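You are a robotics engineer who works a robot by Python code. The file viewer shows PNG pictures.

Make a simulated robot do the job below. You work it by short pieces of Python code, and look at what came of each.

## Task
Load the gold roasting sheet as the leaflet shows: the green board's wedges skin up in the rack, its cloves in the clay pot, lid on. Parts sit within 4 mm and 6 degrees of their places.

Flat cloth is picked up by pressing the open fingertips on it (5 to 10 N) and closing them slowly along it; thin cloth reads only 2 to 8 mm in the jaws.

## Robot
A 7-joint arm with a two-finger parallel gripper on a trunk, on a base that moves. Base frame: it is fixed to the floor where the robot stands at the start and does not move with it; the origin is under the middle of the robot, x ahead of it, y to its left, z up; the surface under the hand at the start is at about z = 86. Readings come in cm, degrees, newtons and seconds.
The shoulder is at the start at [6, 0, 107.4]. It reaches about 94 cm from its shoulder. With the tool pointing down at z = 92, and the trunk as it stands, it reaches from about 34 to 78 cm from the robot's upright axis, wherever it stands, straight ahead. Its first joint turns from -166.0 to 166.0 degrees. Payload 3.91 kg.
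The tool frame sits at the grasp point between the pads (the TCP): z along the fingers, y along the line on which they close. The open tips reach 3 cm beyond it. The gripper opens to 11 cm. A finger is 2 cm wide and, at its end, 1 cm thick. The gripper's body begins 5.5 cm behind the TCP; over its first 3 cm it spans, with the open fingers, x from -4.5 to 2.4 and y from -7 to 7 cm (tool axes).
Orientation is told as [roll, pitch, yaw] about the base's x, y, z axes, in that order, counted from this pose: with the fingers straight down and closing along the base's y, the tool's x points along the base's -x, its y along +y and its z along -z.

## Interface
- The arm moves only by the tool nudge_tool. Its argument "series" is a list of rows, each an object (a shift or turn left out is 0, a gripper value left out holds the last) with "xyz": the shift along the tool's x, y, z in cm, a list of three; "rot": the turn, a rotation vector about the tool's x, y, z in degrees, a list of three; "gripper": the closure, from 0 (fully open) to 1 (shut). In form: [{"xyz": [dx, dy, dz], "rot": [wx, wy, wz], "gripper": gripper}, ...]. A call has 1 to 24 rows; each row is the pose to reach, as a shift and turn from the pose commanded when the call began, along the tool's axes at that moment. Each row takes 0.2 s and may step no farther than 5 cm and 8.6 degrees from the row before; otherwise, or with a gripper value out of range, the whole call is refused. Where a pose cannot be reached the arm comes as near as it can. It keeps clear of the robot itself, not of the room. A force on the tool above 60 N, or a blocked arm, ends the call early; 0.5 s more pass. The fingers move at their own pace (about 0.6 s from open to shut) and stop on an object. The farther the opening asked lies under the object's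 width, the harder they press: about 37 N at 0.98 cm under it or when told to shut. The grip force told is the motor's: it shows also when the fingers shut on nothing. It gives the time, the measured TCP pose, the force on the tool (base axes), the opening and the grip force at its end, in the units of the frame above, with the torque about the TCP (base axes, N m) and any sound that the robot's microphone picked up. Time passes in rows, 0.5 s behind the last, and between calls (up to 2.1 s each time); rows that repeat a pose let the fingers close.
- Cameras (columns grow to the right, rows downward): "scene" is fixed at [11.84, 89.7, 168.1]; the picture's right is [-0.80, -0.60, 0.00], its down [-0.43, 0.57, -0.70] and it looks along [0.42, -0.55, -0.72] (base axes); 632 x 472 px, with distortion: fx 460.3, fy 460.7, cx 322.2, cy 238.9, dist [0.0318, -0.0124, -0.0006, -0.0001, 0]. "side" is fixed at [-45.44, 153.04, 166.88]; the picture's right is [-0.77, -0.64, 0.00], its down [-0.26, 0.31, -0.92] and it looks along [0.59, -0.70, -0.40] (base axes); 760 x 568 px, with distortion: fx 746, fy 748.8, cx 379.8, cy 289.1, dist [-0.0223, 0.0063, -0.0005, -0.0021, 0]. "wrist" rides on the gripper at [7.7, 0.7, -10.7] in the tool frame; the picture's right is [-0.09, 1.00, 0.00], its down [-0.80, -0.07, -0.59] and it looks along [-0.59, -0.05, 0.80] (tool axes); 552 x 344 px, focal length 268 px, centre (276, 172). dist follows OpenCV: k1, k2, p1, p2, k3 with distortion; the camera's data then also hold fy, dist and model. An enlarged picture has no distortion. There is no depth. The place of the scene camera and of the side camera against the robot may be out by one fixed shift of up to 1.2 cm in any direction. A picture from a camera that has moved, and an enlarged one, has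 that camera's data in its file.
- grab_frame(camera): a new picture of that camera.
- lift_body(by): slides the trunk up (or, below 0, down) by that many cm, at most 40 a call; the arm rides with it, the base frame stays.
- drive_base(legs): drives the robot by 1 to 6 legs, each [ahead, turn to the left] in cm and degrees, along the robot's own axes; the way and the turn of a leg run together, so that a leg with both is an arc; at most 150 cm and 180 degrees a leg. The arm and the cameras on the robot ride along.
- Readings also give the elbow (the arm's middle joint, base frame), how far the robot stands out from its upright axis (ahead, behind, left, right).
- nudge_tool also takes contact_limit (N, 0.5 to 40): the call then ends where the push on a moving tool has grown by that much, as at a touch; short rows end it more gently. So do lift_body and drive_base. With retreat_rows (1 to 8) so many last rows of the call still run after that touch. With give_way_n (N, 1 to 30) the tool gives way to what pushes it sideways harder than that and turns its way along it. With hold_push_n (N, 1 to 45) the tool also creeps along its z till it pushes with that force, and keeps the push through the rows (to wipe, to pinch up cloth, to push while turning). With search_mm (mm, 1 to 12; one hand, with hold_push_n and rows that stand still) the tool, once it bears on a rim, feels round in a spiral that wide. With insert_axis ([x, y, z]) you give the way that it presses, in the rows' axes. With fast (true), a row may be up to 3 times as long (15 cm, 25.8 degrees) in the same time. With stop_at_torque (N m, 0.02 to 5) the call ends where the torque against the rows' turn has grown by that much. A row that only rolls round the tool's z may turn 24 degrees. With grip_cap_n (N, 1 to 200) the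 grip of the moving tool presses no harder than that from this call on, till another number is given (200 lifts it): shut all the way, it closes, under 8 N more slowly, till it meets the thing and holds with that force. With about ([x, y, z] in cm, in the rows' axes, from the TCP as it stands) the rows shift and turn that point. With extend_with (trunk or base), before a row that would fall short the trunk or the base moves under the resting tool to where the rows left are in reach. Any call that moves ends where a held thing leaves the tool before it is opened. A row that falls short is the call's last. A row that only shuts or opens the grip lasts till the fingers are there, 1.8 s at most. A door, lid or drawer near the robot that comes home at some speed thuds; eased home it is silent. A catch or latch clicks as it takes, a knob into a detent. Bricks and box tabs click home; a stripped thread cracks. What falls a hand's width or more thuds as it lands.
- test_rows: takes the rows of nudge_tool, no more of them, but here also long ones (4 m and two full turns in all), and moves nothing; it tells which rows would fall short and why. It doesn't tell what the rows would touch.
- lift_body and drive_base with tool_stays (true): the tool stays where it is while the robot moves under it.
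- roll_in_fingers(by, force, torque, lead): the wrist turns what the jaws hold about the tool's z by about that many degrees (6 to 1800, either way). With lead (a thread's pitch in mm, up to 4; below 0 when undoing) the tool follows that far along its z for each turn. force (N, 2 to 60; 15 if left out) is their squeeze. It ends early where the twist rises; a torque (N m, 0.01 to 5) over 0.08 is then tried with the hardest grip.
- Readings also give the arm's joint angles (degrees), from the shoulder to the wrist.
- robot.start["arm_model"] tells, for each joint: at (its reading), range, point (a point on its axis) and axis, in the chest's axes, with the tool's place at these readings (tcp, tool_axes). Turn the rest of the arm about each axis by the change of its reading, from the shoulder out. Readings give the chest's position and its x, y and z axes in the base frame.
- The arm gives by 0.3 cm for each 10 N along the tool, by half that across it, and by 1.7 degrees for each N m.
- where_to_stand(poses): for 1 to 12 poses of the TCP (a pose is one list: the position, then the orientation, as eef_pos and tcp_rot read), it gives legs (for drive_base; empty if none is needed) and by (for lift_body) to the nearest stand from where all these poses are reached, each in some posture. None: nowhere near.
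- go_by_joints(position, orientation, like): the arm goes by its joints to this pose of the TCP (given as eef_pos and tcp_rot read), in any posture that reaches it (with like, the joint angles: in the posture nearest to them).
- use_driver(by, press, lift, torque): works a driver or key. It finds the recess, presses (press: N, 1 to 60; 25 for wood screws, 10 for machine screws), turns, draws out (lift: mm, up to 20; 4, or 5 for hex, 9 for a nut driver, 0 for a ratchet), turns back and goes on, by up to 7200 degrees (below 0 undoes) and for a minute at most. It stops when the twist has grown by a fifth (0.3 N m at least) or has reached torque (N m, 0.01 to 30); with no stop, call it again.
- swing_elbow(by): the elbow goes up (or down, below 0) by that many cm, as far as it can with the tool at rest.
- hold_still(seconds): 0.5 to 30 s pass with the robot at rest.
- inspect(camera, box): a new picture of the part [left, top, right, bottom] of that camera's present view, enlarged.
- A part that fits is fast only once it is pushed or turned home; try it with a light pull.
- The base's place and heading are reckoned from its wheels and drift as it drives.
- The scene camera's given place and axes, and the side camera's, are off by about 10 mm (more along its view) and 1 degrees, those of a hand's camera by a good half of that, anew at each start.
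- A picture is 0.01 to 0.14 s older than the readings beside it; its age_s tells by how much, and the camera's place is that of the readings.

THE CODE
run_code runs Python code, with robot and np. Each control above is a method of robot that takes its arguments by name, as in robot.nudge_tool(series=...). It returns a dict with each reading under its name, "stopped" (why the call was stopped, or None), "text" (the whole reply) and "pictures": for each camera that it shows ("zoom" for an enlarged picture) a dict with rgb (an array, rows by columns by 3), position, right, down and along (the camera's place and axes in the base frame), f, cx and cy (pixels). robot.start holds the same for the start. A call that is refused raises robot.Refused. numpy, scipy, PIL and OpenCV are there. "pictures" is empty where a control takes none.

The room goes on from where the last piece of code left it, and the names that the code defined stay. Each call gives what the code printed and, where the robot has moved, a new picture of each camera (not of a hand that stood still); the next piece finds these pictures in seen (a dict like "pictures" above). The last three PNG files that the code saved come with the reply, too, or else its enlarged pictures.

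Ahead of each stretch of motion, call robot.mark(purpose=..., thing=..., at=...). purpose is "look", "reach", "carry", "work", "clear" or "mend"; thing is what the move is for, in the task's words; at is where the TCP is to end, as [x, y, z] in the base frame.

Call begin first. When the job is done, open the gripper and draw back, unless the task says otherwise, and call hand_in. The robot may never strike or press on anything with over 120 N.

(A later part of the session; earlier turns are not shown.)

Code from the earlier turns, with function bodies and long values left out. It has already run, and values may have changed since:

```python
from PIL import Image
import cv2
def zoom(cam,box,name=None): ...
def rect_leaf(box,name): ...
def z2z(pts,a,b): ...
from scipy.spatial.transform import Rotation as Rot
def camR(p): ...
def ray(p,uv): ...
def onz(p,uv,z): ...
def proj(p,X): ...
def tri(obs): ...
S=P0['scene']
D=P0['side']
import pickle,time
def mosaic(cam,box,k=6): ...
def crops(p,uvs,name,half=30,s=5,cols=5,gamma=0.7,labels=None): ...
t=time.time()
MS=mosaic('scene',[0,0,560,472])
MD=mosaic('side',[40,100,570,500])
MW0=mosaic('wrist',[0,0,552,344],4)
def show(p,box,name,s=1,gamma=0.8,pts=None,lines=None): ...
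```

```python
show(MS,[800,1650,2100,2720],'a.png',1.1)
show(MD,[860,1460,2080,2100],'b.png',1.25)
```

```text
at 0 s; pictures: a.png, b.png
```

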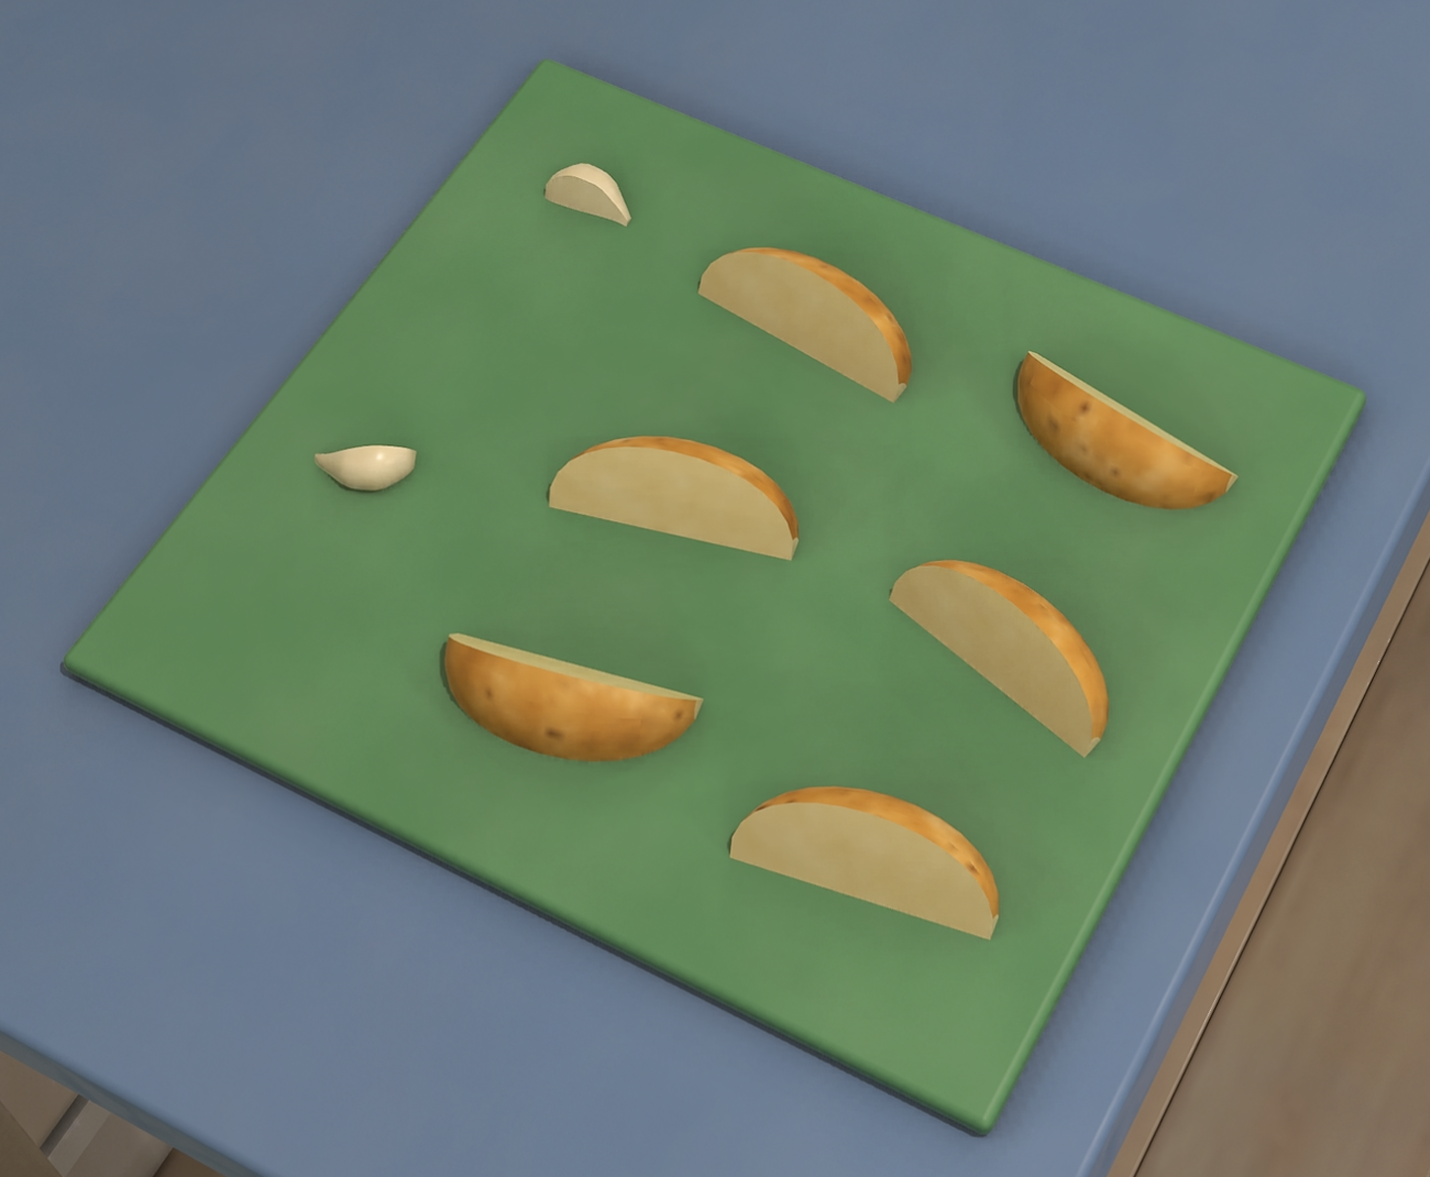

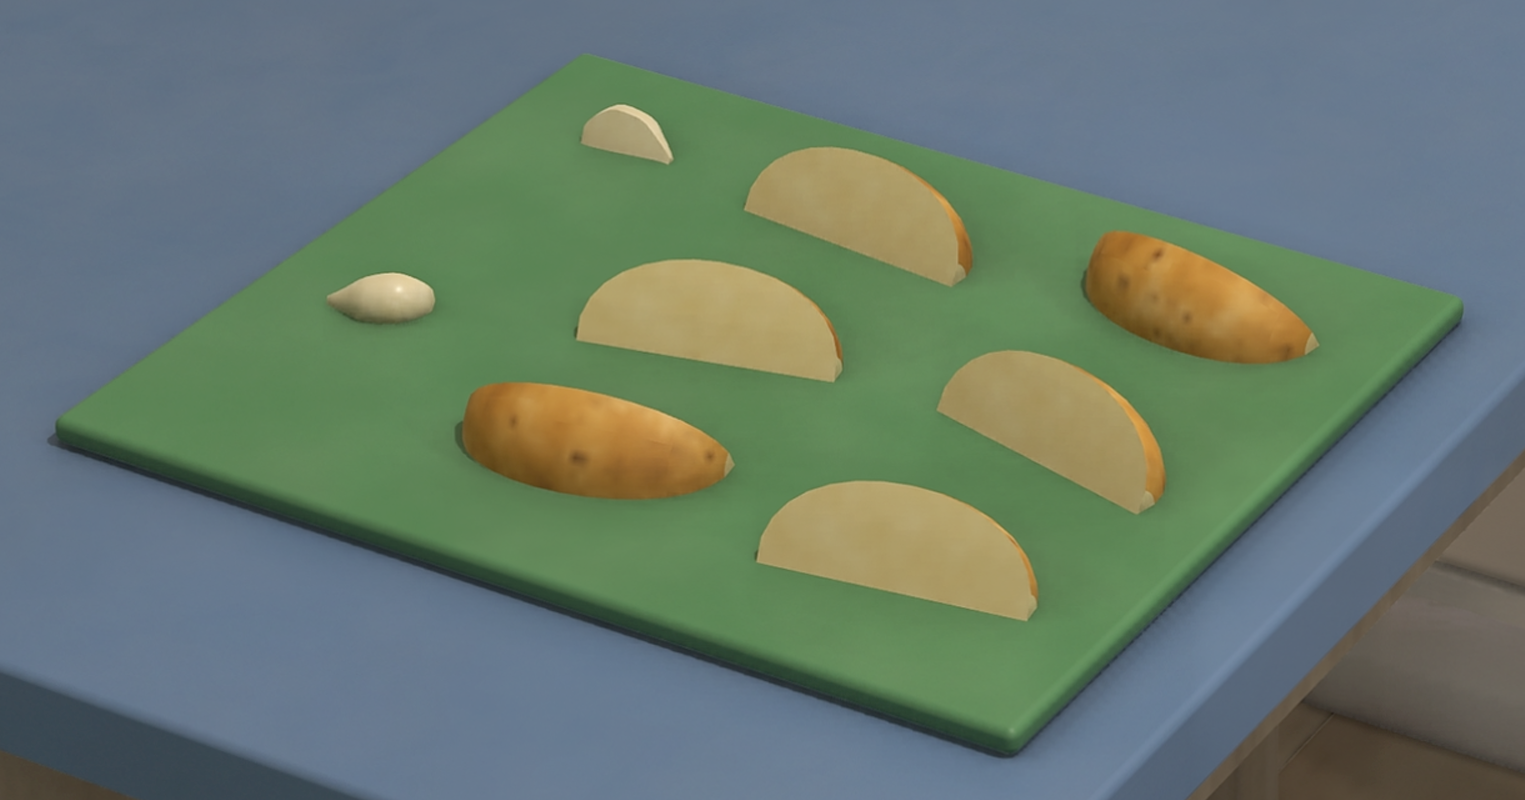

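```python
from scipy.optimize import least_squares
R0=np.diag([-1.,1,-1])
def Rt(rpy): return Rot.from_euler('xyz',rpy,degrees=True).as_matrix()@R0
def rpy_of(R): return Rot.from_matrix(R@R0.T).as_euler('xyz',degrees=True)
def orth(M):
    u,_,v=np.linalg.svd(M);return u@v
p0=np.array(robot.start['eef_pos']);Rs0=Rt(robot.start['tcp_rot'])
HE_t=Rs0.T@(MW0['position']-p0);HE_R=Rs0.T@orth(camR(MW0))
print(HE_t,HE_R)
MW0['tp']=p0;MW0['tR']=Rs0
def cv(off,s,uv): return (off[0]+uv[0]/s,off[1]+uv[1]/s)
OBS=[] # (name, view, uv)
def add(view,off,s,d):
    for k,uv in d.items(): OBS.append((k,view,cv(off,s,uv)))
add('S',(1400,500),1,dict(oFR=(885,333),oNR=(969,354),oNL=(766,680),oFL=(669,653),ring=(622,435),pot=(598,752),tNR=(1333,285),lBR=(537,294),lBL=(107,809),gBR=(525,291),g3=(434,396),g2=(338,513),gBL=(110,780),m1=(69,388),m2=(193,267),m3=(304,158),m4=(403,59),rN_R=(1092,239),rN_L=(1063,274),rF_L=(614,129),rF_R=(647,101),rF_Lb=(615,164)))
add('D',(1450,700),1,dict(oFR=(920,299),oNR=(1005,314),ring=(640,356),pot=(587,524),tNR=(1392,287),lBR=(564,263),lBL=(96,576),gBR=(550,257),g3=(451,322),g2=(344,392),gBL=(104,552),m1=(95,199),m2=(218,133),m3=(331,72),m4=(435,15),rN_R=(1139,233),rN_L=(1106,254),rF_L=(654,148),rF_R=(690,129),rF_Lb=(654,183)))
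add('W0',(600,330),1,dict(oFR=(481,376),oNR=(451,303),oNL=(1045,149),oFL=(1045,236),ring=(777,436),pot=(1320,185),tNR=(20,107),lBR=(639,582),lBL=(1432,421),gBR=(656,590),g3=(829,555),gBL=(1418,436),rN_R=(225,322),rN_L=(297,311)))
add('S',(800,1650),1.1,dict(A0=(893,402),A1=(699,293),B0=(1237,476),C0=(791,560),C1=(550,506),D0=(1085,757),D1=(890,599),E0=(703,700),F0=(990,939),F1=(730,857),c10=(626,226),c11=(545,197),spE=(553,734),spB=(1084,407)))
add('D',(860,1460),1.25,dict(A0=(951,286),A1=(745,209),B0=(1319,346),C0=(834,381),C1=(577,339),D0=(1138,513),D1=(937,410),E0=(734,464),F0=(1027,620),F1=(757,562),c10=(668,164),c11=(582,143),spE=(578,458),spB=(1158,254)))
add('S',(2650,0),2,dict(T_s1=(718,322),T_s2=(672,360),T_s3=(554,455),T_s4=(504,495),T_Rf=(445,752),T_Rn=(537,779)))
add('D',(2600,100),2,dict(T_s1=(667,361),T_s2=(617,377),T_s3=(492,416),T_s4=(440,433),T_Rf=(514,761),T_Rn=(591,778)))
add('W0',(0,0),0.7,dict(T_s1=(268,758),T_s2=(474,748),T_s3=(1002,724),T_s4=(1232,714)))
add('W0',(600,330),1,dict(T_Rn=(115,247),T_Rf=(150,353),T_Ln=(882,193),T_Lf=(866,303)))
VIEWS={'S':MS,'D':MD,'W0':MW0}
KNOWN={'T_Rn':[1,-5.5,3],'T_Rf':[-1,-5.5,3],'T_Ln':[1,5.5,3],'T_Lf':[-1,5.5,3]}
LEVEL=[['oFR','oNR','oNL','oFL'],['rN_R','rN_L','rF_L','rF_R'],['gBR','g3','g2','gBL'],['m1','m2','m3','m4'],['lBR','lBL'],['A0','A1','B0','C0','C1','D0','D1','E0','F0','F1'],['tNR','rF_Lb']]
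def setcam(p,pos,R,fs=0):
    q=dict(p);q.update(position=pos,right=R[:,0],down=R[:,1],along=R[:,2],f=p['f']*(1+fs/100))
    if 'fy' in p: q['fy']=p['fy']*(1+fs/100)
    return q
rv=lambda v:Rot.from_rotvec(np.radians(v)).as_matrix()
def fixcam(p,c): return setcam(p,p['position']+c[:3],rv(c[3:6])@orth(camR(p)),c[6])
def wristcam(p,c): return setcam(p,p['tp']+p['tR']@(HE_t+c[:3]),p['tR']@rv(c[3:6])@HE_R,c[6])
names=sorted({o[0] for o in OBS})
X0=[]
for n in names:
    o=[(VIEWS[v],uv) for k,v,uv in OBS if k==n]
    X0.append(p0+Rs0@KNOWN[n] if n in KNOWN else tri(o)[0])
def res(x,det=False):
    cams={'S':fixcam(MS,x[:7]),'D':fixcam(MD,x[7:14]),'W0':wristcam(MW0,x[14:21])}
    X=dict(zip(names,x[21:].reshape(-1,3)))
    r=[(proj(cams[v],X[k])[0]-uv)/1.0 for k,v,uv in OBS]
    if det: return cams,X,r
    r+=[x[:7]/[1.3,1.3,1.3,1,1,1,.3],x[7:14]/[1.3,1.3,1.3,1,1,1,.3],x[14:21]/[.5,.5,.5,.6,.6,.6,.3]]
    for k,t in KNOWN.items(): r.append((X[k]-p0-Rs0@t)/0.04)
    ts=[Rs0.T@(X['T_s%d'%i]-p0) for i in(1,2,3,4)]
    r.append(np.array([ts[0][1]+ts[3][1],ts[1][1]+ts[2][1]]+[ts[i][j]-ts[0][j] for i in(1,2,3) for j in (0,2)])/0.02)
    for g in LEVEL:
        z=np.array([X[k][2] for k in g]);r.append((z-z.mean())/0.04)
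    return np.concatenate(r)
sol=least_squares(res,np.r_[np.zeros(21),np.ravel(X0)],loss='soft_l1',f_scale=2,x_scale='jac')
cams,X,r=res(sol.x,True)
print(sol.cost,sol.x[:21].reshape(3,7))
print([(o[0],o[1],e) for o,e in zip(OBS,r) if np.linalg.norm(e)>1.5])
for k in names: print(k,X[k] if k[0]!='T' else Rs0.T@(X[k]-p0))
C=np.linalg.inv(sol.jac.T@sol.jac);print(np.sqrt(np.diag(C))[:33])
```

```text
[  7.56   0.85 -10.59] [[-0.09 -0.8  -0.59]
 [ 1.   -0.07 -0.05]
 [ 0.   -0.59  0.8 ]]
27.52734286535633 [[ 0.83 -0.89 -2.08  0.49  0.31  0.71 -0.09]
 [ 0.04 -0.76 -1.31 -0.94  0.53 -0.29  0.19]
 [ 0.78  0.08 -0.03  0.34  0.54 -0.23  0.04]]
[('oFR', 'W0', array([-0.01, -2.03]))]
A0 [50.98 56.87 86.83]
A1 [58.33 57.68 86.84]
B0 [41.28 52.52 86.82]
C0 [49.76 62.54 86.84]
C1 [56.54 65.59 86.84]
D0 [39.24 61.93 86.84]
D1 [46.69 61.71 86.82]
E0 [48.72 67.17 86.84]
F0 [37.99 67.32 86.83]
F1 [44.96 69.93 86.82]
T_Lf [-0.94  5.52  3.02]
T_Ln [0.95 5.52 2.97]
T_Rf [-0.97 -5.53  3.01]
T_Rn [ 0.96 -5.51  3.  ]
T_s1 [ 2.29 -4.57 -6.3 ]
T_s2 [ 2.3 -2.5 -6.3]
T_s3 [ 2.29  2.51 -6.3 ]
T_s4 [ 2.29  4.57 -6.3 ]
c10 [61.91 57.31 86.84]
c11 [64.73 58.09 86.82]
g2 [82.04 14.26 87.3 ]
g3 [84.26  4.47 87.27]
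gBL [77.8  33.66 87.29]
gBR [86.34 -5.26 87.28]
lBL [77.3  34.57 86.66]
lBR [86.25 -6.19 86.68]
m1 [86.24 25.5  98.65]
m2 [88.3  15.75 98.66]
m3 [90.37  6.03 98.66]
m4 [92.5  -3.67 98.67]
oFL [64.52 12.46 86.86]
oFR [ 70.29 -13.89  86.85]
oNL [60.1  11.48 86.92]
oNR [ 65.98 -14.89  86.87]
pot [61.42 21.85 89.53]
rF_L [ 91.1  -19.18  88.22]
rF_Lb [ 91.   -19.17  86.21]
rF_R [ 91.45 -22.63  88.23]
rN_L [ 64.97 -21.92  88.22]
rN_R [ 65.35 -25.43  88.24]
ring [75.51  1.07 86.92]
spB [45.47 54.41 88.89]
spE [50.8  70.65 87.81]
tNR [ 54.89 -32.33  86.2 ]
[0.37 0.46 0.27 0.11 0.17 0.15 0.25 0.67 0.73 0.38 0.08 0.15 0.15 0.27 0.06 0.03 0.06 0.08 0.17 0.15 0.2  0.2  0.29 0.19 0.22 0.3  0.19 0.19 0.28
 0.18 0.21 0.31 0.19]
at 0 s; pictures: none, as the robot has not moved
```

```python
CAL=sol.x[:21].reshape(3,7).copy();cS,cD,cW0=cams['S'],cams['D'],cams['W0'];LM=dict(X)
# rack side face rectification
a=LM['rN_L'];b=LM['rF_L'];u=(b-a);print('rack len',np.linalg.norm(u),'yaw',np.degrees(np.arctan2(u[1],u[0])));u[2]=0;u/=np.linalg.norm(u)
def rectify(cam,o,u,v,ur,vr,s=50,gamma=0.7):
    U,V=np.meshgrid(np.arange(ur[0],ur[1],1/s),np.arange(vr[1],vr[0],-1/s))
    P=np.array(o)+U[...,None]*np.array(u)+V[...,None]*np.array(v)
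    uv=proj(cam,P.reshape(-1,3)).reshape(*U.shape,2).astype('f4')
    im=cv2.remap(cam['rgb'],uv[...,0],uv[...,1],cv2.INTER_CUBIC)
    im=(255*(im/255.)**gamma).astype('u1')
    for k in range(int(np.ceil(ur[0])),int(ur[1])+1):
        x=int(round((k-ur[0])*s));cv2.line(im,(x,0),(x,12 if k==0 else 6),(255,255,0),1)
    for k in range(int(np.ceil(vr[0])),int(vr[1])+1):
        y=int(round((vr[1]-k)*s));cv2.line(im,(0,y),(12 if k==0 else 6,y),(255,255,0),1)
    return im
ez=np.array([0,0,1.])
Image.fromarray(np.vstack([rectify(c,a,u,ez,ur,(-2.5,.5),100,0.5) for ur in[(-1,14),(13,28)] for c in(cS,cD)])).save('a.png')
ims=[]
for w in 'FC':
  a,b=LM[w+'0'],LM[w+'1'];u=(a-b)/np.linalg.norm(a-b);n=np.cross(ez,u)
  for th in (45,50,55):
    v=n*np.cos(np.radians(th))+ez*np.sin(np.radians(th))
    ims.append(np.hstack([rectify(c,(a+b)/2,u,v,(-4.5,4.5),(-.3,3.3),70) for c in(cS,cD)]))
Image.fromarray(np.vstack(ims[:3])).save('b.png')
for w in 'ACDF':
    d=LM[w+'1']-LM[w+'0'];print(w,np.linalg.norm(d),np.degrees(np.arctan2(d[1],d[0])))
```

```text
rack len 26.26985108285632 yaw 5.981670058557845
A 7.396036520728119 6.281461025820156
C 7.432005506781429 24.2608987157913
D 7.452925740234843 -1.6397108452150355
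F 7.438540140888153 20.486704326207864
at 0 s; pictures: a.png, b.png
```

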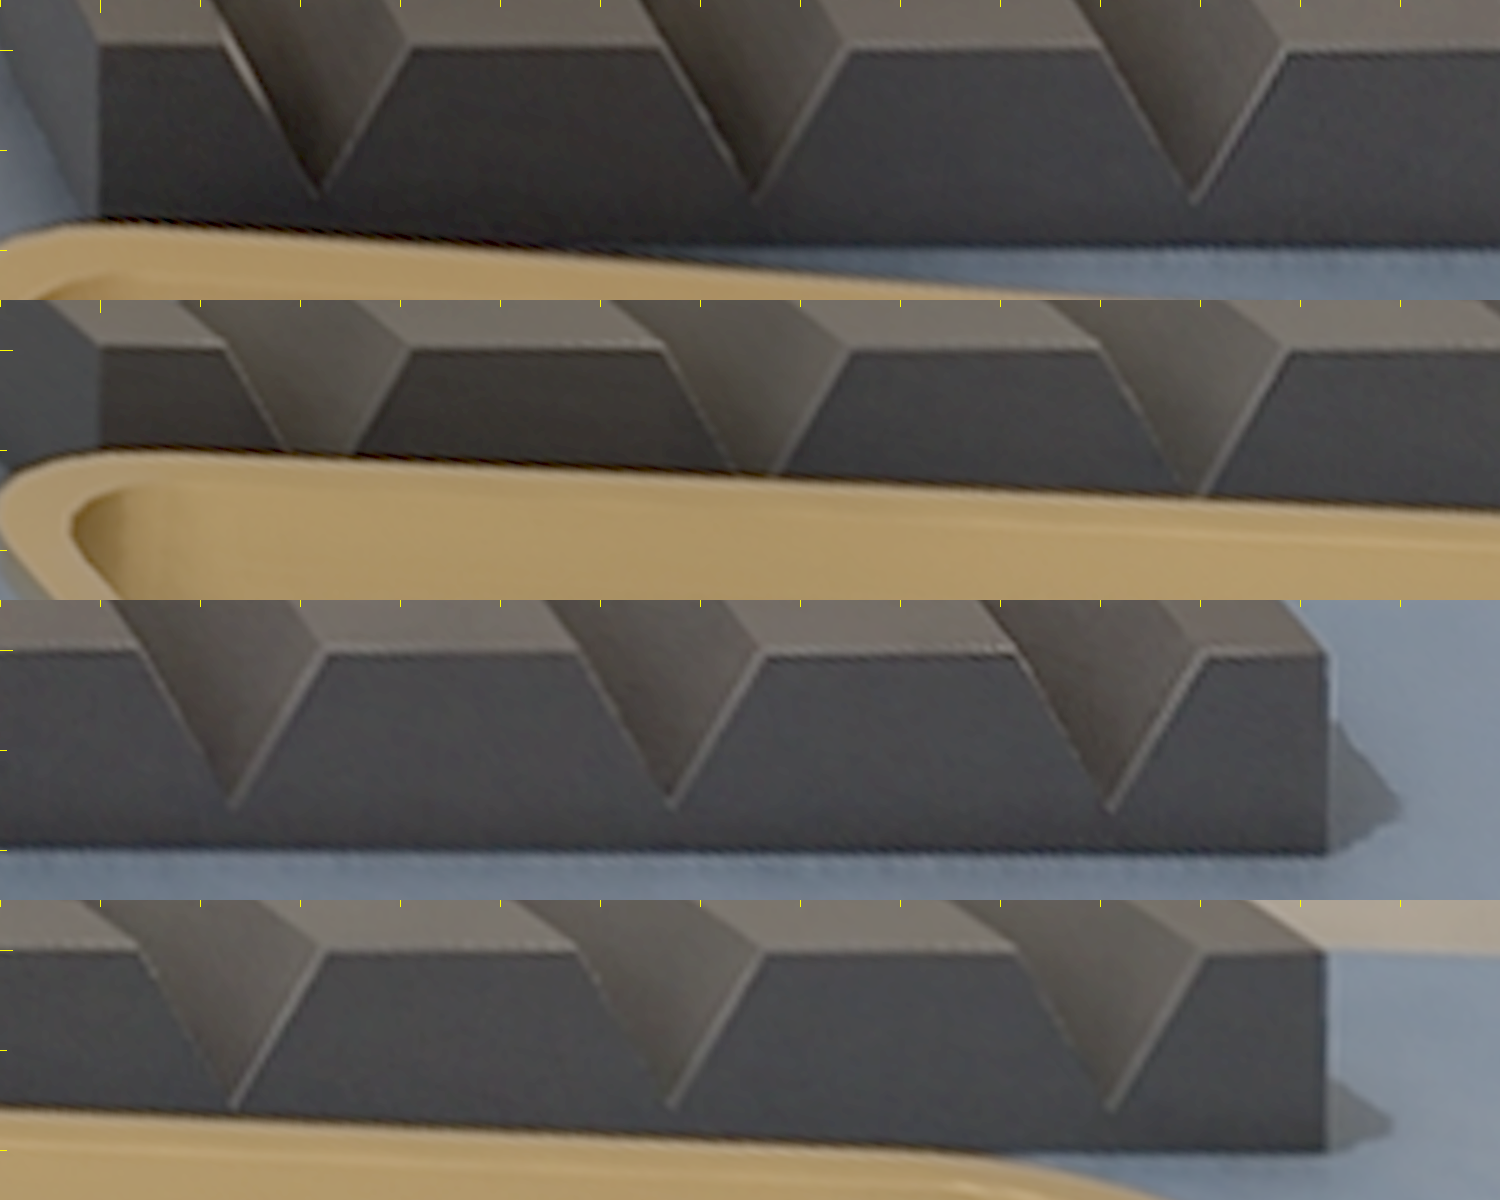

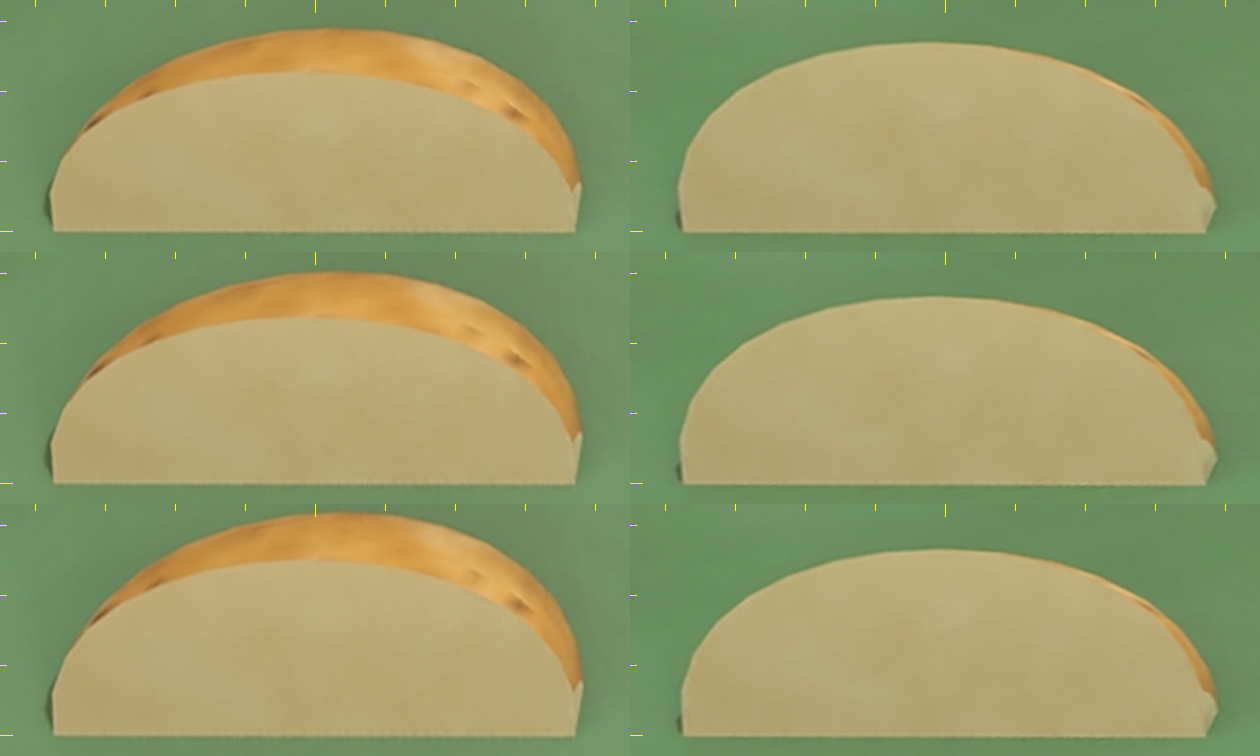

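```python
zs=zoom('scene',[400,170,632,400],'a.png');zd=zoom('side',[480,280,760,568],'b.png')
AM=robot.start['arm_model'];q_ref=np.array(AM['at']);JR=np.array(AM['range']);JP=np.array(AM['point']);JA=np.array(AM['axis']);JA/=np.linalg.norm(JA,axis=1)[:,None]
def rod(a,t):
    K=np.array([[0,-a[2],a[1]],[a[2],0,-a[0]],[-a[1],a[0],0]]);return np.eye(3)+np.sin(t)*K+(1-np.cos(t))*K@K
def fk(q,full=False):
    R=np.eye(3);t=np.zeros(3);ps=[];ax=[]
    for i in range(7):
        ps.append(R@JP[i]+t);ax.append(R@JA[i])
        Ri=rod(JA[i],np.radians(q[i]-q_ref[i]));t=R@(JP[i]-Ri@JP[i])+t;R=R@Ri
    p=R@np.array(AM['tcp'])+t;Rr=R@np.array(AM['tool_axes']).T
    return (p,Rr,np.array(ps),np.array(ax)) if full else (p,Rr)
print(fk(q_ref,True)); print(fk(np.zeros(7),True))
```

```text
(array([ 46.76, -10.58,  11.69]), array([[-1.,  0.,  0.],
       [ 0.,  1.,  0.],
       [-0.,  0., -1.]]), array([[  6.  ,   0.  , -15.99],
       [  6.  ,   0.  ,   0.01],
       [  6.99,  -0.42,  11.36],
       [ 12.95,  -2.29,  37.49],
       [ 24.4 ,  -5.14,  38.28],
       [ 46.75, -10.58,  32.19],
       [ 46.76, -10.58,  25.19]]), array([[ 0.  ,  0.  , -1.  ],
       [ 0.39,  0.92,  0.  ],
       [ 0.09, -0.04,  1.  ],
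       [ 0.24,  0.97,  0.01],
       [ 0.94, -0.23, -0.26],
       [ 0.24,  0.97,  0.  ],
       [ 0.  ,  0.  , -1.  ]]))
(array([ 5.99, -0.01, 93.51]), array([[ 1., -0.,  0.],
       [ 0.,  1.,  0.],
       [-0., -0.,  1.]]), array([[  6.  ,   0.  , -15.99],
       [  6.  ,   0.  ,   0.01],
       [  6.  ,  -0.01,  11.41],
       [  9.77,  -0.01,  38.01],
       [  5.99,  -0.01,  49.22],
       [  6.  ,  -0.01,  73.01],
       [  5.99,  -0.01,  80.01]]), array([[ 0.,  0., -1.],
       [ 0.,  1.,  0.],
       [-0., -0.,  1.],
       [ 0.,  1.,  0.],
       [ 0.,  0.,  1.],
       [ 0.,  1.,  0.],
       [ 0.,  0.,  1.]]))
at 0 s; pictures: a.png, b.png
```

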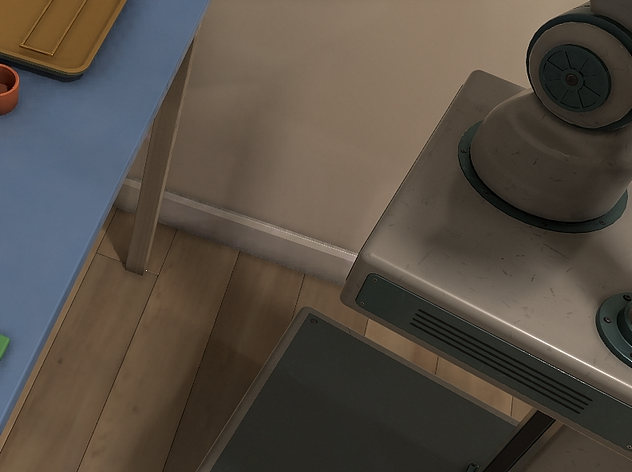

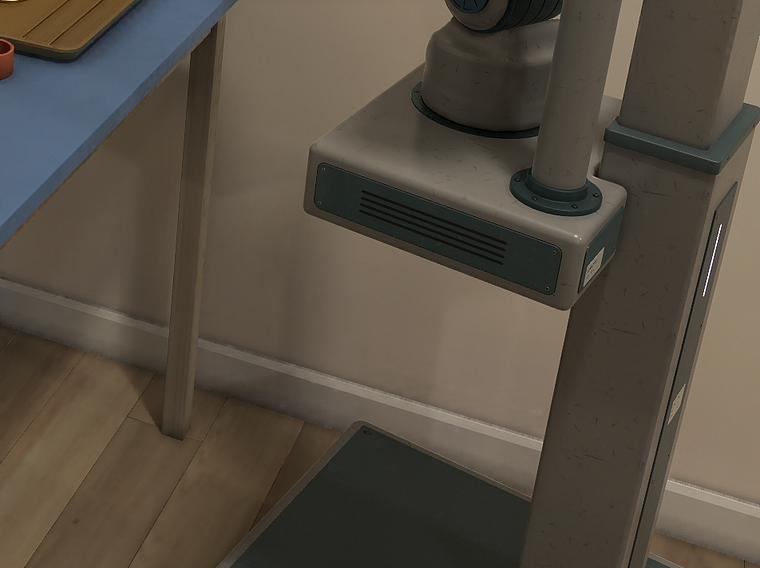

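```python
a=fixcam(zs,CAL[0]);b=fixcam(zd,CAL[1])
print('FL top',tri([(a,(359,252)),(b,(310,146))]))
print('FL bot',tri([(a,(341,302)),(b,(304,211))]))
zt=tri([(a,(359,252)),(b,(310,146))])[0][2]
print('FR top',onz(a,(474,68),zt),'rear left',onz(b,(580,240),zt))
print('base FR',tri([(a,(304,307)),(b,(358,420))]))
print('leg foot',tri([(a,(145,274)),(b,(184,440))]))
print('skirting top S',[onz(a,uv,0) for uv in[(155,228),(340,287)]])
TY=np.radians(12.4);eu=np.array([np.cos(TY),np.sin(TY),0]);ev=np.array([-np.sin(TY),np.cos(TY),0])
uvz=lambda P:np.array([np.dot(P,eu),np.dot(P,ev),P[2]])
print('wall right',[uvz(onz(a,uv,0)) for uv in[(155,228),(340,287)]])
S1=fixcam(S,CAL[0]);D1=fixcam(D,CAL[1])
for n,c,uv in[('FL',D1,(61,388)),('NL',D1,(305,474)),('NR',D1,(513.5,265)),('gNR',D1,(294,516)),('gFR',D1,(50,423)),('hidS',S1,(304,93)),('hidS2',S1,(322,131)),('hidD',D1,(365,236))]: print(n,uvz(onz(c,uv,86.2)))
```

```text
FL top (array([17.24, 20.82, 90.66]), [0.07791433872222528, 0.07791433872222492])
FL bot (array([16.72, 21.35, 83.  ]), [0.013560676428699372, 0.013560676428698517])
FR top [ 17.13 -13.37  90.66] rear left [-12.04  20.53  90.66]
base FR (array([ 24.15, -20.51,  25.5 ]), [0.09237604706560354, 0.09237604706560902])
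leg foot (array([ 56.45, -26.56,   0.86]), [0.16059670423295347, 0.1605967042329511])
skirting top S [array([ 61.22, -39.43,   0.  ]), array([ 22.42, -49.56,   0.  ])]
wall right [array([ 51.33, -51.66,   0.  ]), array([ 11.25, -53.22,   0.  ])]
FL [105.46  70.51  86.2 ]
NL [46.75 70.41 86.2 ]
NR [ 46.46 -42.82  86.2 ]
gNR [42.49 80.27 86.2 ]
gFR [97.06 80.47 86.2 ]
hidS [ 99.03 -43.54  86.2 ]
hidS2 [ 83.69 -25.56  86.2 ]
hidD [ 96.71 -43.53  86.2 ]
at 0 s; pictures: none, as the robot has not moved
```

```python
from scipy.spatial.transform import Slerp
from scipy.interpolate import BSpline
def Rz(d): return rv([0,0,d])
def Ryl(yaw,lean=0):
    # lean>0: top of the tool leans toward the camera side (tool +x)
    return Rz(yaw)@rv([0,-lean,0])@R0
print(Ryl(90,30)[:,2],Ryl(90,30)[:,0])
def ik(p,R,base,q0,zc=107.5):
    B=Rz(base[2]);pc=B.T@(np.array(p)-[base[0],base[1],zc]);Rc=B.T@R
    q=np.array(q0,float)
    for it in range(300):
        pp,RR,ps,ax=fk(q,True)
        e=np.r_[pc-pp,20*Rot.from_matrix(orth(Rc@RR.T)).as_rotvec()]
        if np.linalg.norm(e)<1e-2: break
        e*=min(1,3/np.linalg.norm(e))
        J=np.vstack([np.cross(ax,pp-ps).T,20*ax.T])
        q=np.clip(q+np.degrees(J.T@np.linalg.solve(J@J.T+1*np.eye(6),e)),JR[:,0],JR[:,1])
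    return q,np.linalg.norm(e)
def after(legs):
    x=y=h=0
    for a,t in legs:
        for i in range(100):
            x+=a/100*np.cos(np.radians(h+t/200));y+=a/100*np.sin(np.radians(h+t/200));h+=t/100
    return np.array([x,y,h])
legs=[[6,39],[16.3,0]];bs=after(legs);print(bs,uvz(bs))
for c in[(17.3,-13.4),(17.3,21)]: print('corner u',uvz(np.r_[bs[:2],0]+Rz(bs[2])@np.r_[c,0]))
W=lambda u,v,z:eu*u+ev*v+ez*z
tests=[('rack',[78.2,-22.3,89.8],Ryl(6)),('rackpl',[65.2,-1.2,90],Ryl(102.4)),('A',[54.7,55.5,90],Ryl(96,30)),('s1',W(63.4,-24.7,90),Ryl(102.4,-30)),('D',[43,60,90],Ryl(88,30)),('s4',W(63.4,-11,90),Ryl(102.4,-30)),('F',[42,67,90],Ryl(110,30)),('B',[45,54,90],Ryl(90,-30)),('s6',W(63.4,-6,90),Ryl(102.4,30)),('E',[52,70,90],Ryl(110,-30)),('Eup',[51,72,97],Ryl(110,-30)),('s1b',W(63.4,-28,90),Ryl(102.4,30)),('cl2',[61,69,90],Ryl(45))]
q=q_ref
for n,p,R in tests:
    q,e=ik(p,R,bs,q);print(n,q.round(0),round(e,2))
```

```text
[ 0.    0.5  -0.87] [-0.   -0.87 -0.5 ]
[18.21 12.22 39.  ] [20.41  8.03 39.  ]
corner u [41.88  3.79  0.  ]
corner u [26.48 34.55  0.  ]
rack [ 69.  60. -11.  59.  10.  62. -46.] 0.01
rackpl [  71.   33.   12.  115.  -12.   34. -114.] 0.0
A [ 25.  39.  35. 118.  19.  11. -76.] 0.0
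s1 [ 40.  38. -26. 116. -38.  16. -86.] 0.0
D [  6.  34.  32. 128.  23.  -4. -56.] 0.0
s4 [ 16.  34. -33. 127. -38.  18. -70.] 0.0
F [  2.  41.  30. 112.  18.  13. -69.] 0.0
B [-37.  43. -14.  99.  -4.  65. -25.] 0.0
s6 [  73.   37.   13.  114.   22.   50. -142.] 0.0
E [-35.  65. -15.  54.  -7.  84. -42.] 0.0
Eup [-36.  63. -15.  44.  -7.  95. -44.] 0.0
s1b [  75.   53.   -7.   77.   24.   77. -155.] 0.0
cl2 [-30.  59. -28.  66.  27.  61.  -6.] 0.0
at 0 s; pictures: none, as the robot has not moved
```

```python
robot.mark(purpose="reach",thing="rack",at=[61.2,33.4,119.2])
r=robot.drive_base(legs=[[6,39],[16.0,0]])
print(r['text']);ST=r
```

```text
clock: 3.5
eef_pos: [61.08, 32.94, 119.06]
tcp_rot: [0.1, 0.0, 38.8]
wrist_force: [-0.2, 0.5, 0.0]
wrist_torque: [0.0, 0.01, -0.01]
opening: 11.01
gripper_force: 0.1
joint angles: [22.7, 5.4, 8.8, 99.5, -0.9, 75.1, -13.7]
elbow: [29.35, 18.21, 144.9]
trunk travel left (down, up): [-51.9, 9.1]
robot x, y, heading: [17.91, 11.97, 38.5]
stands out: [51.5, 25.2, 25.8, 25.8]
chest position: [17.93, 11.93, 107.36]
chest axes: [[0.7789, 0.6272, -0.0005], [-0.6272, 0.7789, 0.0], [0.0004, 0.0004, 1.0]]
at 3 s; pictures: scene, wrist, side
```

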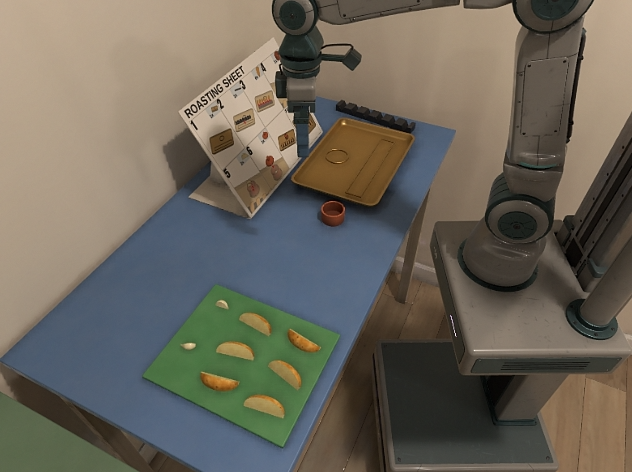

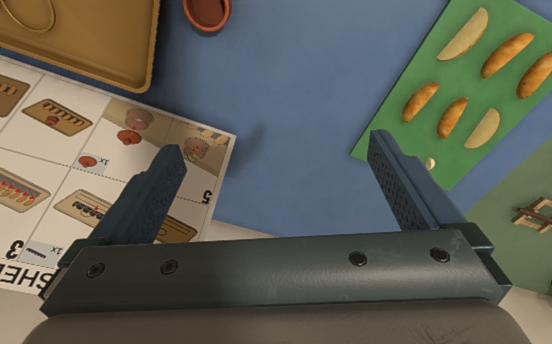

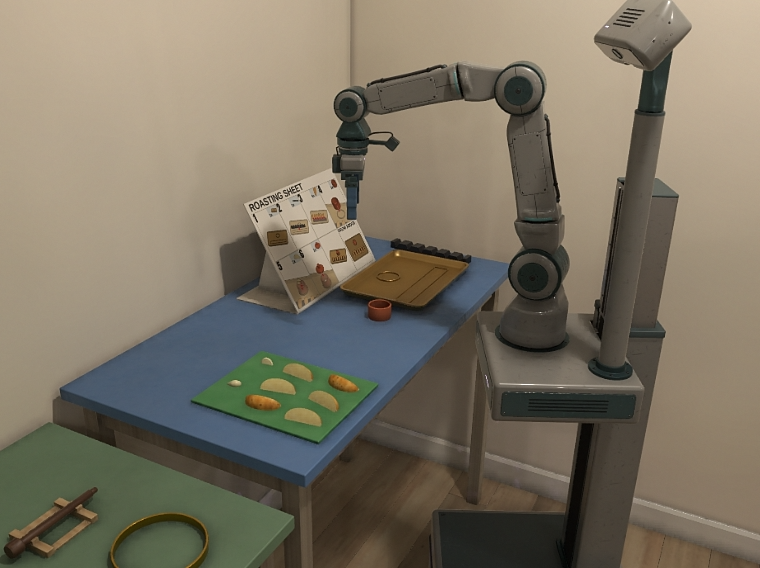

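```python
def pose_from_wrist(p):
    R=orth(camR(p))@HE_R.T; return np.array(p['position'])-R@HE_t,R
def wshot(box=None,k=3):
    if box is None: box=[0,0,552,344]
    m=mosaic('wrist',box,k);m['tp'],m['tR']=pose_from_wrist(m);return m
def look(cam,P,k=6):
    base={'scene':S,'side':D}[cam];c=fixcam(base,CAL[0 if cam=='scene' else 1])
    u,v=proj(c,P)[0];h,w=base['rgb'].shape[:2];tw,th=w/k,h/k
    l=int(np.clip(u-tw/2,0,w-tw-1));t=int(np.clip(v-th/2,0,h-th-1))
    p=robot.inspect(camera=cam,box=[l,t,l+int(tw+.99),t+int(th+.99)])['pictures']['zoom'];p['cam']=cam
    return p
def cal(p):
    if p['cam']=='wrist': return wristcam(p,CAL[2])
    return fixcam(p,CAL[0 if p['cam']=='scene' else 1])
W1=wshot();print(W1['tp'],rpy_of(W1['tR']))
pk,Rk=fk(ST['joint angles']);Bc=np.array(ST['chest axes']).T;print(Bc@pk+ST['chest position'],rpy_of(orth(Bc@Rk)))
S1z=look('scene',W1['tp']+[0,0,2.5],5);D1z=look('side',W1['tp']+[0,0,2.5])
c=cal(W1)
nm=[k for k in names if k[0]!='T' and 10<proj(c,LM[k])[0][0]<1646 and 10<proj(c,LM[k])[0][1]<1020]
crops(W1,[proj(c,LM[k])[0] for k in nm],'a.png',half=25,s=5,cols=6,labels=nm)
TP={k:Rs0.T@(LM[k]-p0) for k in names if k[0]=='T'}
show(S1z,[100,0,532,472],'b.png',2,pts=[proj(cal(S1z),W1['tp']+W1['tR']@t)[0] for t in TP.values()])
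show(W1,[0,0,1656,1032],'c.png',0.9)
```

```text
[ 61.1   32.77 119.07] [ 0.01  0.01 38.93]
[ 61.02  32.99 119.02] [-0.06 -0.02 38.83]
at 3 s; pictures: a.png, b.png, c.png
```

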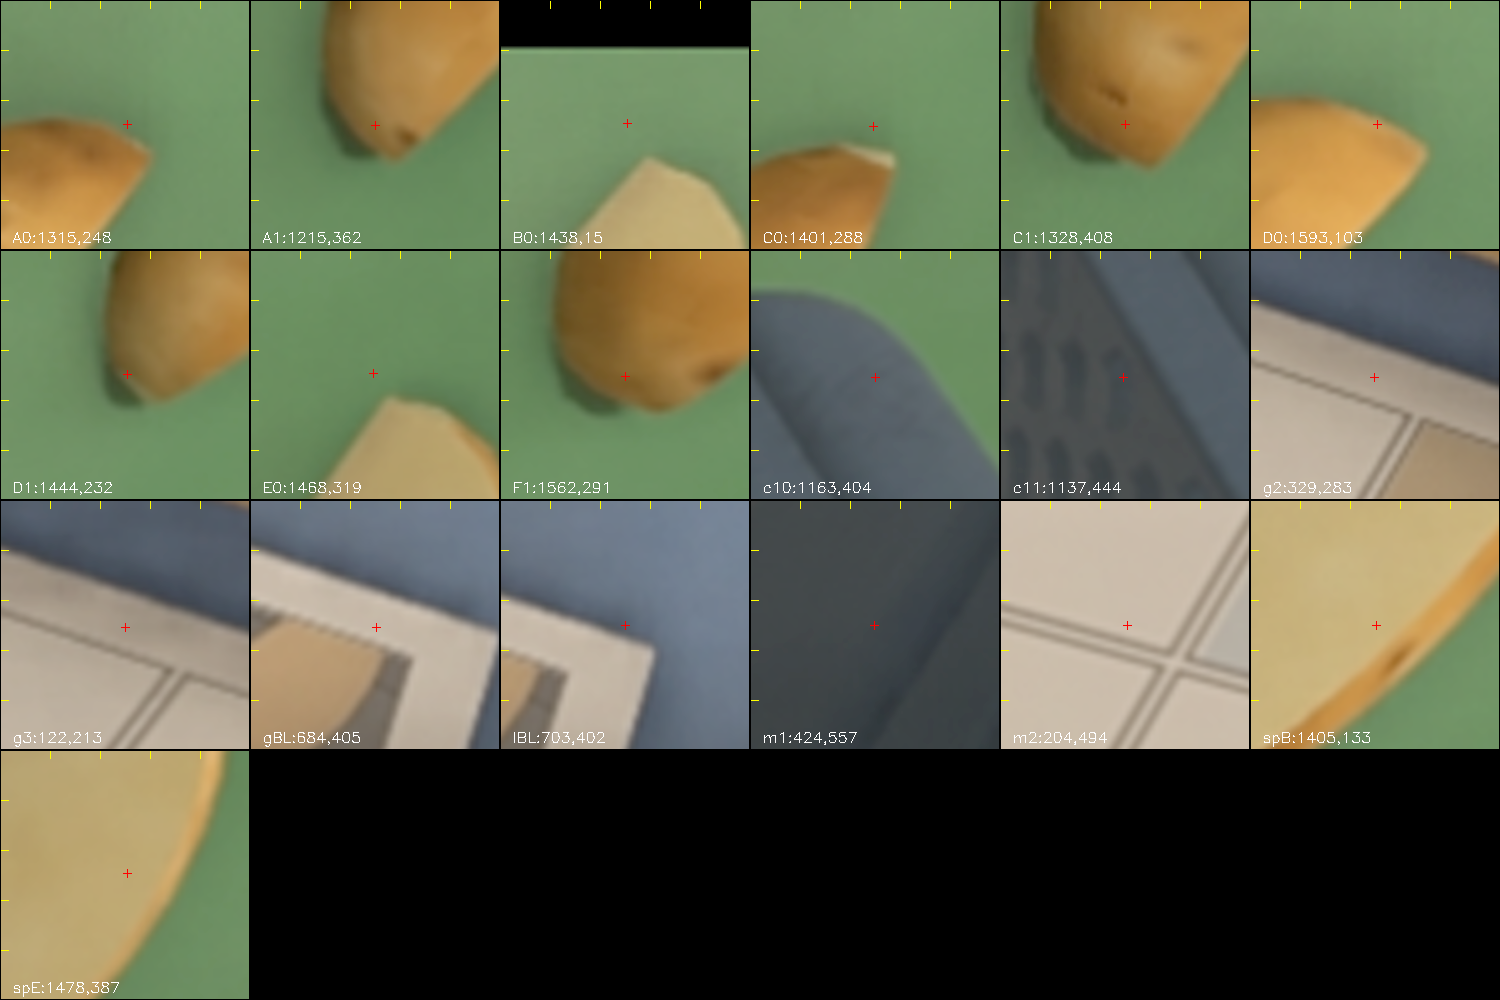

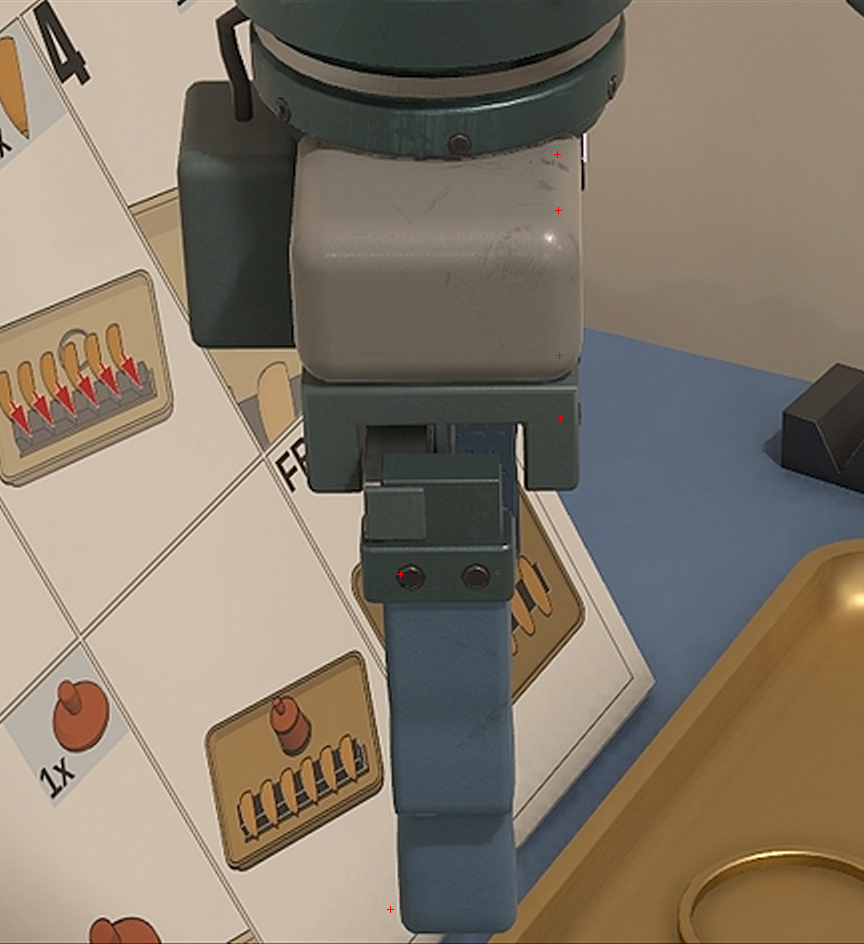

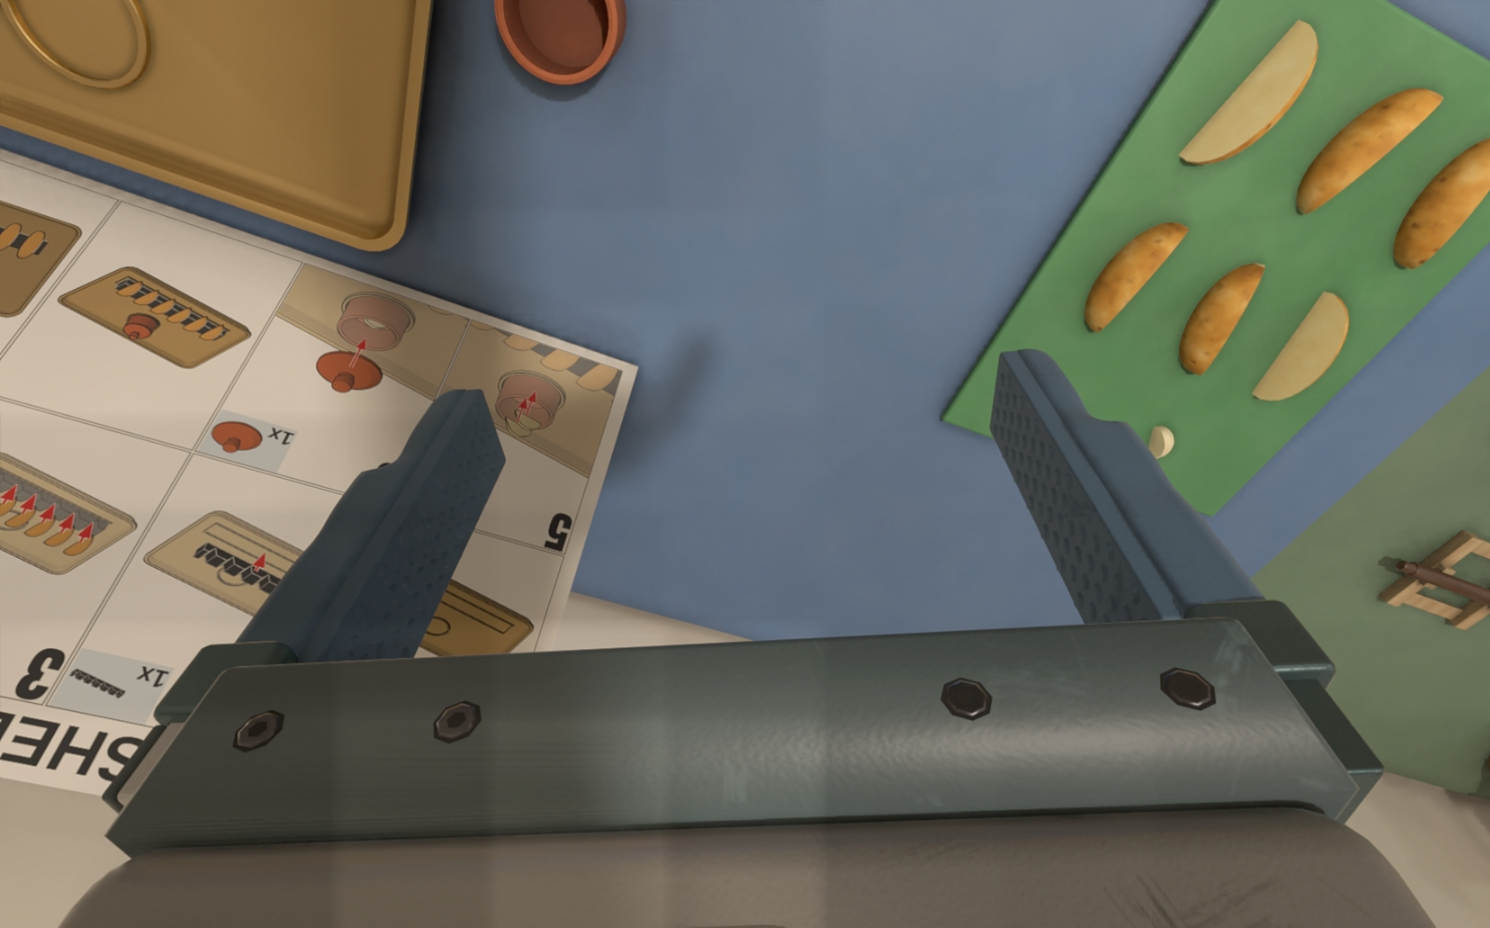

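```python
CHEST=[ST['chest position']]
def meas(r):
    ps=[np.array(r['eef_pos'],float)];Rs=[Rt(r['tcp_rot'])]
    if 'wrist' in r.get('pictures',{}):
        a,b=pose_from_wrist(r['pictures']['wrist']);ps.append(a);Rs.append(b)
    return np.mean(ps,0),orth(np.mean(Rs,0))
def g_of(op): return float(np.clip(1-op/11.0,0,1))
GR=0.0
def plan(ps,Rs,vmax=4.2,wmax=7.8,ramp=2.5,blend=4.0,vend=None):
    # polyline with rounded corners; Rs: dict index->orientation, slerped along the way
    ps=[np.array(p,float) for p in ps]
    L=np.r_[0,np.cumsum([max(np.linalg.norm(b-a),1e-3) for a,b in zip(ps,ps[1:])])]
    s=np.linspace(0,L[-1],1500);P=np.array([np.interp(s,L,[p[j] for p in ps]) for j in range(3)]).T
    for i in range(1,len(ps)-1):
        bl=blend[i-1] if np.ndim(blend) else blend
        d0=min(bl,(L[i]-L[i-1])*(0.7 if i==1 else 0.5));d1=min(bl,(L[i+1]-L[i])*(0.7 if i==len(ps)-2 else 0.5))
        a=ps[i]+(ps[i-1]-ps[i])*d0/(L[i]-L[i-1]);b=ps[i]+(ps[i+1]-ps[i])*d1/(L[i+1]-L[i])
        m=(s>=L[i]-d0)&(s<=L[i]+d1);t=((s[m]-L[i]+d0)/(d0+d1))[:,None]
        P[m]=(1-t)**2*a+2*t*(1-t)*ps[i]+t*t*b
    ks=sorted(Rs);Lk=np.interp(ks,range(len(L)),L)
    sl=Slerp(Lk,Rot.from_matrix([Rs[k] for k in ks]));O=sl(np.clip(s,Lk[0],Lk[-1]))
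    dp=np.linalg.norm(np.diff(P,axis=0),axis=1)/vmax;dw=np.degrees((O[1:]*O[:-1].inv()).magnitude())/wmax
    c=np.r_[0,np.cumsum(np.maximum(dp,dw)+1e-9)];T=c[-1]
    n=int(np.ceil(T+ramp if T>ramp else 2*np.sqrt(T*ramp)));n=max(n,1);rp=min(ramp,n/2)
    tt=np.linspace(0,n,n*50+1);v=np.minimum(1,np.minimum(tt,n-tt)/rp);cc=np.r_[0,np.cumsum((v[1:]+v[:-1])/2)];cc=cc/cc[-1]*T
    si=np.interp(cc[50::50],c,s)
    return np.array([np.interp(si,s,P[:,j]) for j in range(3)]).T,sl(np.clip(si,Lk[0],Lk[-1])).as_matrix()
def rows_of(P,O,p,R,g=None,gspan=(0,1)):
    rows=[];n=len(P)
    for i,(a,b) in enumerate(zip(P,O)):
        d={'xyz':(R.T@(a-p)).tolist(),'rot':np.degrees(Rot.from_matrix(R.T@b).as_rotvec()).tolist()}
        if g is not None: d['gripper']=float(GR+(g-GR)*np.clip(((i+1)/n-gspan[0])/(gspan[1]-gspan[0]),0,1))
        rows.append(d)
    return rows
LOG=[]
def brief(r):
    p,R=meas(r)
    print('t',r['clock'],'stop',r['stopped'],'p',p,'rpy',rpy_of(R),'F',r['wrist_force'],'T',r['wrist_torque'],'open',r['opening'],r['gripper_force'],'q',r['joint angles'],'chest z',r['chest position'][2])
    ex=[l for l in r['text'].split('\n') if l.split(':')[0] not in('clock','eef_pos','tcp_rot','wrist_force','wrist_torque','opening','gripper_force','joint angles','elbow','trunk travel left (down, up)','robot x, y, heading','stands out','chest position','chest axes')]
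    if ex: print(ex)
def send(rows,**kw):
    global ST,GR
    r=robot.nudge_tool(series=rows,**kw);ST=r;LOG.append(r)
    for d in rows:
        if 'gripper' in d: GR=d['gripper']
    brief(r);return r
def move(ps,Rs=None,op=None,gspan=(0,0.8),dry=False,pk={},hold=0,**kw):
    p,R=meas(ST)
    if Rs is None: Rs=R
    if not isinstance(Rs,dict): Rs={len(ps):Rs}
    Rs={k:(R if v is None else v) for k,v in Rs.items()};Rs[0]=R
    P,O=plan([p]+list(ps),Rs,**pk)
    rows=rows_of(P,O,p,R,None if op is None else g_of(op),gspan);rows+= [rows[-1]]*hold
    if dry:
        print(len(rows),'rows;',robot.test_rows(series=rows[:24])['text']);return P,O
    r=send(rows,**kw);a,b=meas(r);print(' err',a-P[-1],np.degrees(Rot.from_matrix(b@O[-1].T).as_rotvec()));return r
ST1=ST
W1['tp'],W1['tR']=meas(ST)
tgt=W(71,-36.5,108)
P,O=move([tgt],Ryl(7),op=6,dry=True)
```

```text
17 rows; every row is in reach
at 3 s; pictures: scene, wrist, side
```

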